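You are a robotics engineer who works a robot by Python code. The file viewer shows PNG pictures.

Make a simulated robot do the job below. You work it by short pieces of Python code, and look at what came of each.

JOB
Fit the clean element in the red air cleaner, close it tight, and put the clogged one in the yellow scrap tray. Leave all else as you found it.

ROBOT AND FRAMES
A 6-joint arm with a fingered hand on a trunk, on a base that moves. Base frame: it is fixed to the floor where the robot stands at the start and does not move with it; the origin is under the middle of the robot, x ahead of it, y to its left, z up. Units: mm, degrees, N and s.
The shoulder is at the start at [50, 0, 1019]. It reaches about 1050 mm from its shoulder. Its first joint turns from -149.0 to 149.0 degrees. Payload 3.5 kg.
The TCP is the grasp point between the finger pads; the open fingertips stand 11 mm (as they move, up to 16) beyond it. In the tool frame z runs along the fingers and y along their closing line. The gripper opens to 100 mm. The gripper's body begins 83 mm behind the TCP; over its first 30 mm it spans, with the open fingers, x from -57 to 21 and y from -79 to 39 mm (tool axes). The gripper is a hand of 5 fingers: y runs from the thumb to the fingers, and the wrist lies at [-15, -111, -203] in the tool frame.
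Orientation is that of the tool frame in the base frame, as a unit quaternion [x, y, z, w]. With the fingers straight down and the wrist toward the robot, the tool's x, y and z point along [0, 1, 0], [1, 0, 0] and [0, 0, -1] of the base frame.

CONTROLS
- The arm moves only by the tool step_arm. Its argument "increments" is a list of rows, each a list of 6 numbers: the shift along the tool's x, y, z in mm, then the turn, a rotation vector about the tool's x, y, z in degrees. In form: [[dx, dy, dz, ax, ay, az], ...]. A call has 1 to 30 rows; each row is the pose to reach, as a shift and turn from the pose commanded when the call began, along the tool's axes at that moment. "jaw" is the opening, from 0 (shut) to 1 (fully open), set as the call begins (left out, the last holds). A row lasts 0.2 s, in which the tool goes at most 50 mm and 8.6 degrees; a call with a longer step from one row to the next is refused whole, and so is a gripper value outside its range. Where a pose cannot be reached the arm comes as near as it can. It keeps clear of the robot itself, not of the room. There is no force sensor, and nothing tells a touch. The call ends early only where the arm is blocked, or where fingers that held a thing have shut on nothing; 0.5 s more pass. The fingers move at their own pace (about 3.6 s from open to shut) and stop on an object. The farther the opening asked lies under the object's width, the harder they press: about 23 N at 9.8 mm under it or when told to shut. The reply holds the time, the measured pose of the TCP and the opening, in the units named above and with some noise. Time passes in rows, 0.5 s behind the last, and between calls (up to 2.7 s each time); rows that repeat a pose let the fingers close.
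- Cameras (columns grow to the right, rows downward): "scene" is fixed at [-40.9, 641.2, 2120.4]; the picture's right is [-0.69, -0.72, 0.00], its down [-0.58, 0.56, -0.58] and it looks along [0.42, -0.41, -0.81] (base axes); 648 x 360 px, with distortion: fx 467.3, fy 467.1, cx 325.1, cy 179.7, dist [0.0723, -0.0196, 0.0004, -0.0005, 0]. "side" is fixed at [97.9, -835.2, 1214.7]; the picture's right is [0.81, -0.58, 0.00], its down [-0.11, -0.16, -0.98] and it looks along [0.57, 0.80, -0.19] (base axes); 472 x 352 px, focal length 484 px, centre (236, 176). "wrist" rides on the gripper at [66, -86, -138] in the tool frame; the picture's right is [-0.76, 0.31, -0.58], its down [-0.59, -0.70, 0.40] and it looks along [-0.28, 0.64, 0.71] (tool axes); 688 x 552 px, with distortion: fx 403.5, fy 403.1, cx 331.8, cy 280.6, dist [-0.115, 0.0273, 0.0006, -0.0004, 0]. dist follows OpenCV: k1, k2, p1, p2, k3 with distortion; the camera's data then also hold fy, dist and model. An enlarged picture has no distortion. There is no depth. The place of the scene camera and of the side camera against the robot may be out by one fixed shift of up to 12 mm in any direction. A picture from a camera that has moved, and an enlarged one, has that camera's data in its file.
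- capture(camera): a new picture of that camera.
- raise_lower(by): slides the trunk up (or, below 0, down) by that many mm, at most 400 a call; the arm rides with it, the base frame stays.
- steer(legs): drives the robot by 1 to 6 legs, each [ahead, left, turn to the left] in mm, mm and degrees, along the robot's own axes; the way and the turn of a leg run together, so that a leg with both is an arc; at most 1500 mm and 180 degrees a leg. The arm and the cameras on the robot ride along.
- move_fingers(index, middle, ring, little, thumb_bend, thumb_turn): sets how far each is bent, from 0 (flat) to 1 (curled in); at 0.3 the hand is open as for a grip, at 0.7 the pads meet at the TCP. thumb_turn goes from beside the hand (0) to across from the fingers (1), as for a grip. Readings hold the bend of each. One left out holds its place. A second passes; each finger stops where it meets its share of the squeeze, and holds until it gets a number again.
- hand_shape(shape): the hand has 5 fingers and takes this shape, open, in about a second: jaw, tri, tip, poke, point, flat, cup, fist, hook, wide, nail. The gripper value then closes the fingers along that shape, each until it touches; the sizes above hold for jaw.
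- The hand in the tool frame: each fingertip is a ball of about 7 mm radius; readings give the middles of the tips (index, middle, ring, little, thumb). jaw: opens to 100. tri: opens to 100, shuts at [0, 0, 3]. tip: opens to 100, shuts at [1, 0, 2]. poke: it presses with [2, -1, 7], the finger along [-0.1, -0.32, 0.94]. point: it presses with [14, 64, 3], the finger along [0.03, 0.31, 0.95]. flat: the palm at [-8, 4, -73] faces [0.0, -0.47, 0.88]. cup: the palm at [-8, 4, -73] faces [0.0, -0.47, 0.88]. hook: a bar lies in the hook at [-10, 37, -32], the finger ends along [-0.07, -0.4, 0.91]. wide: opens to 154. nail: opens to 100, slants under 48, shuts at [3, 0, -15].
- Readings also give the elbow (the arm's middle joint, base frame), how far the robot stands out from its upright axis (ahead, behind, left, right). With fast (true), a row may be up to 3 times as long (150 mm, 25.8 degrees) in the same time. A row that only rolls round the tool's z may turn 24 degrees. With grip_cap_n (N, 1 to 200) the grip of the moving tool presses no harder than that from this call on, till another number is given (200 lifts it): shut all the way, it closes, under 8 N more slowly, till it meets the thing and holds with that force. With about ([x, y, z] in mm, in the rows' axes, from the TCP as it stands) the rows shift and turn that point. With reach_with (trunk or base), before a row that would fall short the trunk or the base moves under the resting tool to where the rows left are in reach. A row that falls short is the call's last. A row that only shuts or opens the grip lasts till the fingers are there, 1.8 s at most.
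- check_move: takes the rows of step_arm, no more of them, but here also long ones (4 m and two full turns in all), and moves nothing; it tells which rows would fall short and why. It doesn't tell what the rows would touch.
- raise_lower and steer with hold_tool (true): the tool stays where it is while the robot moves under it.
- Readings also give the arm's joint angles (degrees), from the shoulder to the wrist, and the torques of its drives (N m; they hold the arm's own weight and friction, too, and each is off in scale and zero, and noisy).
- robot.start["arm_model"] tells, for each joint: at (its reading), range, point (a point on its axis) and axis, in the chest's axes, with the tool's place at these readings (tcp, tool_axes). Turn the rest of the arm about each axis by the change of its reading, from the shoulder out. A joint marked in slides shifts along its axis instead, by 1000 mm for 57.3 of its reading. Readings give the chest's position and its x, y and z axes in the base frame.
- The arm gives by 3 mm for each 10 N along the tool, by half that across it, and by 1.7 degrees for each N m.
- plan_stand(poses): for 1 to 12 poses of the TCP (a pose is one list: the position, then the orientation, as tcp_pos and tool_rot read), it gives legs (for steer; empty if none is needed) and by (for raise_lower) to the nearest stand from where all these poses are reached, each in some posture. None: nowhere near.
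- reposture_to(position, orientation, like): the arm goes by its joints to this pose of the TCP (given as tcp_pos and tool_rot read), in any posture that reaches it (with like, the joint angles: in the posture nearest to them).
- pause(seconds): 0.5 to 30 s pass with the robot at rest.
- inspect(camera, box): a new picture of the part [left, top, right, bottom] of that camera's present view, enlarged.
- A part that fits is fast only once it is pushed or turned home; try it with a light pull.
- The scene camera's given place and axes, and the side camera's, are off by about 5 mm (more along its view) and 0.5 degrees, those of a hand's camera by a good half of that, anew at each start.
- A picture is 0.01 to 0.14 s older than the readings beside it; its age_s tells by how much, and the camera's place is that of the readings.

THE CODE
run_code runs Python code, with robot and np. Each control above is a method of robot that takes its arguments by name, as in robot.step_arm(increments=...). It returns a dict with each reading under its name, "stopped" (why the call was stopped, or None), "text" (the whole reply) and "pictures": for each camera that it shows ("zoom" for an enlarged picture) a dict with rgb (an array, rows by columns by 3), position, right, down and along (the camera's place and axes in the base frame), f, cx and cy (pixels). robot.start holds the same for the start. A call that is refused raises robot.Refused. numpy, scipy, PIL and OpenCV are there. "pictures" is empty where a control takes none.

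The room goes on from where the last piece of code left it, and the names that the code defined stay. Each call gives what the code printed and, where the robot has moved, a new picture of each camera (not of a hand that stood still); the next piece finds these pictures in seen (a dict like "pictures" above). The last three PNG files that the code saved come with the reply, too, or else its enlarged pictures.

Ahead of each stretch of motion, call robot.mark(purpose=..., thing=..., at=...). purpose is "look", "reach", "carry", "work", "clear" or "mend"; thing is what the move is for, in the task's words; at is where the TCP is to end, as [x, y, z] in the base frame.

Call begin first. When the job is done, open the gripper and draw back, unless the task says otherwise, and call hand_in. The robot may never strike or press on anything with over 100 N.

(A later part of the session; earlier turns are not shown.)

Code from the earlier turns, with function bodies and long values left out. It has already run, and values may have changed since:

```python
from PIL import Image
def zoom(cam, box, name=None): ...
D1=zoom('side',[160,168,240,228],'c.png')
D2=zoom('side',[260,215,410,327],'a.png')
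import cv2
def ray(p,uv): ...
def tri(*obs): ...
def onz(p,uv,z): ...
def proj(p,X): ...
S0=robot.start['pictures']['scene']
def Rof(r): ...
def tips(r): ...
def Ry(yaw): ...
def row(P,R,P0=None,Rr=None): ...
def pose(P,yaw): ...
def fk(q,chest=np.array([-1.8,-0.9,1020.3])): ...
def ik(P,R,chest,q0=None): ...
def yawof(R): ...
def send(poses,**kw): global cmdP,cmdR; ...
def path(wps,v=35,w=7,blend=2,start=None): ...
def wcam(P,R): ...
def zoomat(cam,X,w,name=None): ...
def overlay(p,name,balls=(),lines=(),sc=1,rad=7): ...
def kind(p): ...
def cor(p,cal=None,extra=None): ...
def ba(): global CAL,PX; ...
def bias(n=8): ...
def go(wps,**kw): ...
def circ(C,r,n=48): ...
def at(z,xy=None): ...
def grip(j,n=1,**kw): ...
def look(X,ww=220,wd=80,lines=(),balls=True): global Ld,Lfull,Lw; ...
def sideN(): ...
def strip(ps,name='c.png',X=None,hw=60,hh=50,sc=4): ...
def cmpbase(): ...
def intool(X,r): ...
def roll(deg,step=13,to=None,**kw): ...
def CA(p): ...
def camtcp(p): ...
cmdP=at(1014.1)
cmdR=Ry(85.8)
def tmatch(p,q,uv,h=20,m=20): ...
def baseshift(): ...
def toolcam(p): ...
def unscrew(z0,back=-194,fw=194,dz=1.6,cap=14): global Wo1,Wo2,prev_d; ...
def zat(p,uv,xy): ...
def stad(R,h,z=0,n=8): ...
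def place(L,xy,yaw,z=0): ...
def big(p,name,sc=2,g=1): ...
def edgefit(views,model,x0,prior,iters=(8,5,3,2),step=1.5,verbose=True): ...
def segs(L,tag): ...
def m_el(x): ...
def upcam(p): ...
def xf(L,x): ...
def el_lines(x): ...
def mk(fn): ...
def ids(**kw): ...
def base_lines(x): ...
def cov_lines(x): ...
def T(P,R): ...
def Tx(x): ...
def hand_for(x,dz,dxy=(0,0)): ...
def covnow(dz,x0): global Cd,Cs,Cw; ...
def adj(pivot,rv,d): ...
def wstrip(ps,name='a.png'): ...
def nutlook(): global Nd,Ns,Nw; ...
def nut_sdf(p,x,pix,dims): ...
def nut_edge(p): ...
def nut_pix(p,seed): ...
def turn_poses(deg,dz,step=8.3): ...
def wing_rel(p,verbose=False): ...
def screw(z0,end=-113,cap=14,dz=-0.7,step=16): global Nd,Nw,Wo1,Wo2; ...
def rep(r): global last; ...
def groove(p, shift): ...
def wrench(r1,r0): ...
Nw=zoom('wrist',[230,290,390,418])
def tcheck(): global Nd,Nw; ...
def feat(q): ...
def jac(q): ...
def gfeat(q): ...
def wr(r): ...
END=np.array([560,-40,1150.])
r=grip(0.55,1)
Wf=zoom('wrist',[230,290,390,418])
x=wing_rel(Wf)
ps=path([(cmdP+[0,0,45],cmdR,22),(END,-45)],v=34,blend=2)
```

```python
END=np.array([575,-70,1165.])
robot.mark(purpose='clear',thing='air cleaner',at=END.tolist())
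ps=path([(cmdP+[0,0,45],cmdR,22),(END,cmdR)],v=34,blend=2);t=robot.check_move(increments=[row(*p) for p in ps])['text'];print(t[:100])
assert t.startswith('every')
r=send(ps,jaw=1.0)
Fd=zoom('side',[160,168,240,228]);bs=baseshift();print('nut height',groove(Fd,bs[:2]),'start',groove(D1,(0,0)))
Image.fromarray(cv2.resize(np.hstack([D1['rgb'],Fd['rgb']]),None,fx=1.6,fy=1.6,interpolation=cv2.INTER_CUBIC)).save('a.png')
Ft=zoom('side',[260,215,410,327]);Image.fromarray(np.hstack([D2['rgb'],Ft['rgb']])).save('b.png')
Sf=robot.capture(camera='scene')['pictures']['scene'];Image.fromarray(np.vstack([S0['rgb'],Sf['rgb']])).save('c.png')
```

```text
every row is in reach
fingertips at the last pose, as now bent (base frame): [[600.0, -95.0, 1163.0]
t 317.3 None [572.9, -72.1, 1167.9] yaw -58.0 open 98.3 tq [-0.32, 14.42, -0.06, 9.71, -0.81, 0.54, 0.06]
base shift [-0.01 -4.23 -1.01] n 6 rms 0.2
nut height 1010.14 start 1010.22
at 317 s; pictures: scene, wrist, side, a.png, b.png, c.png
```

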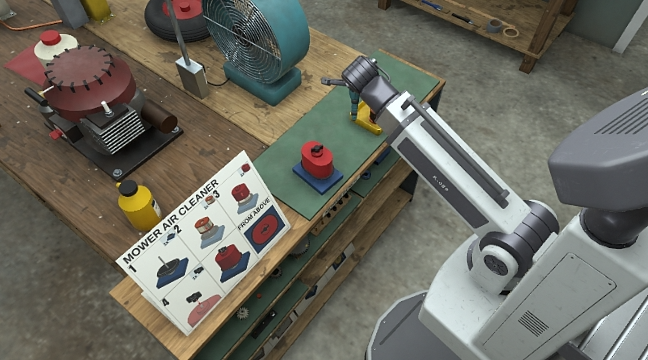

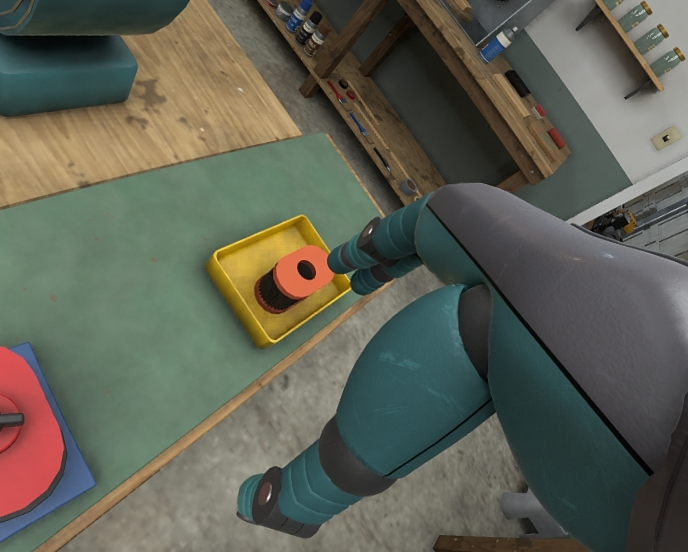

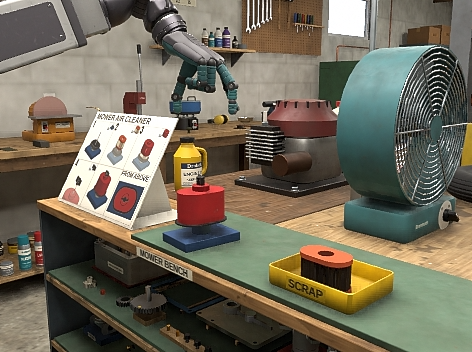

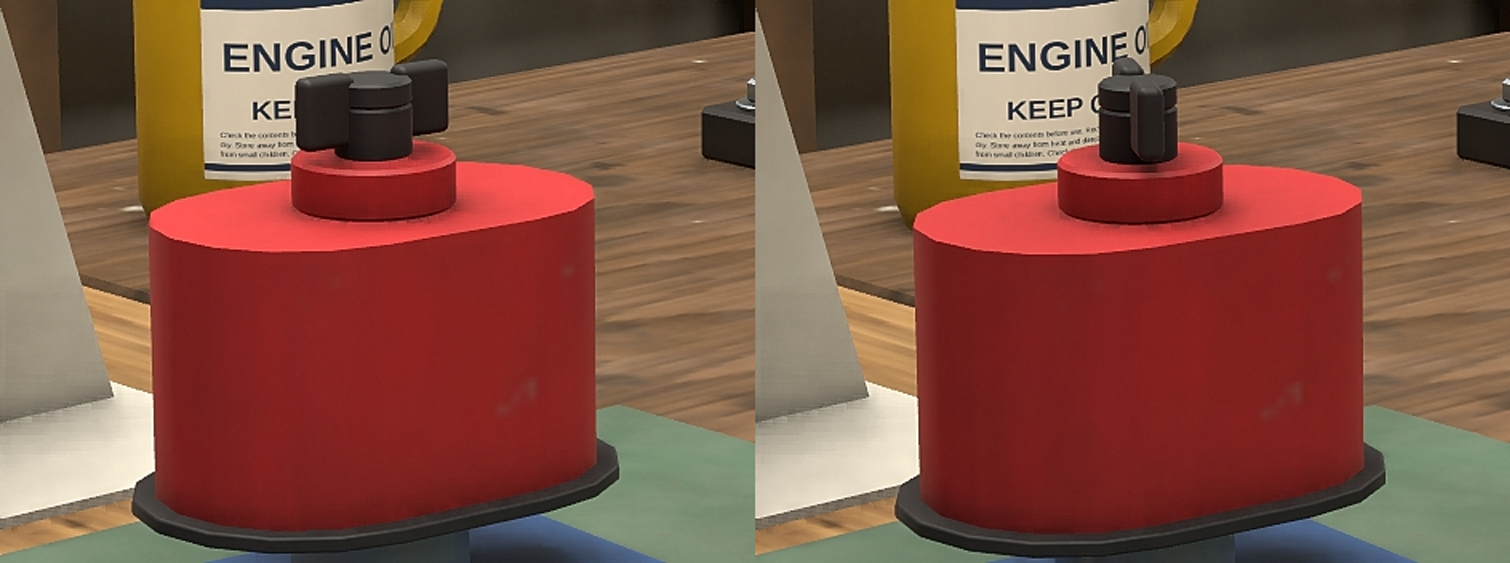

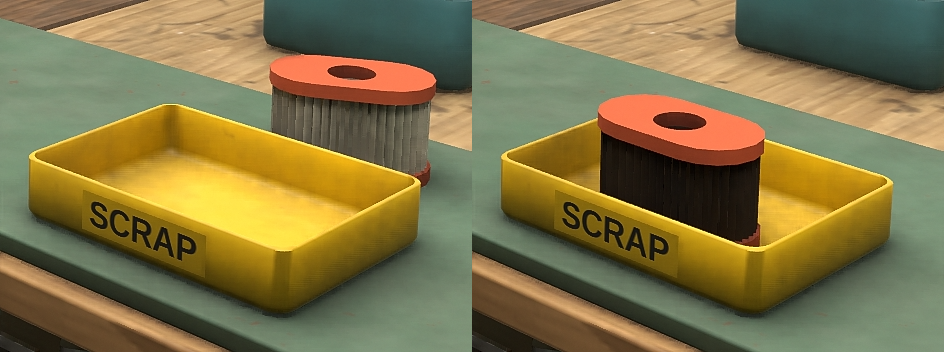

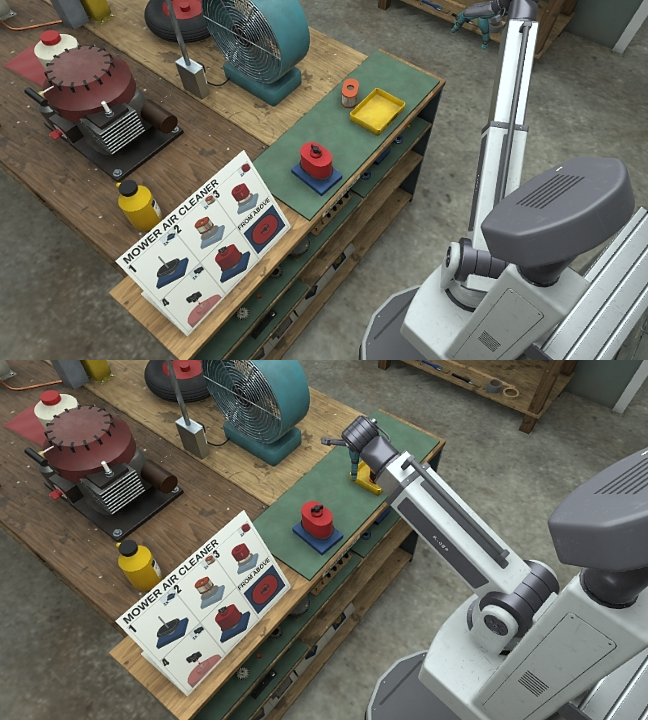

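Request:
hand_in()

```text
Handed in.
```

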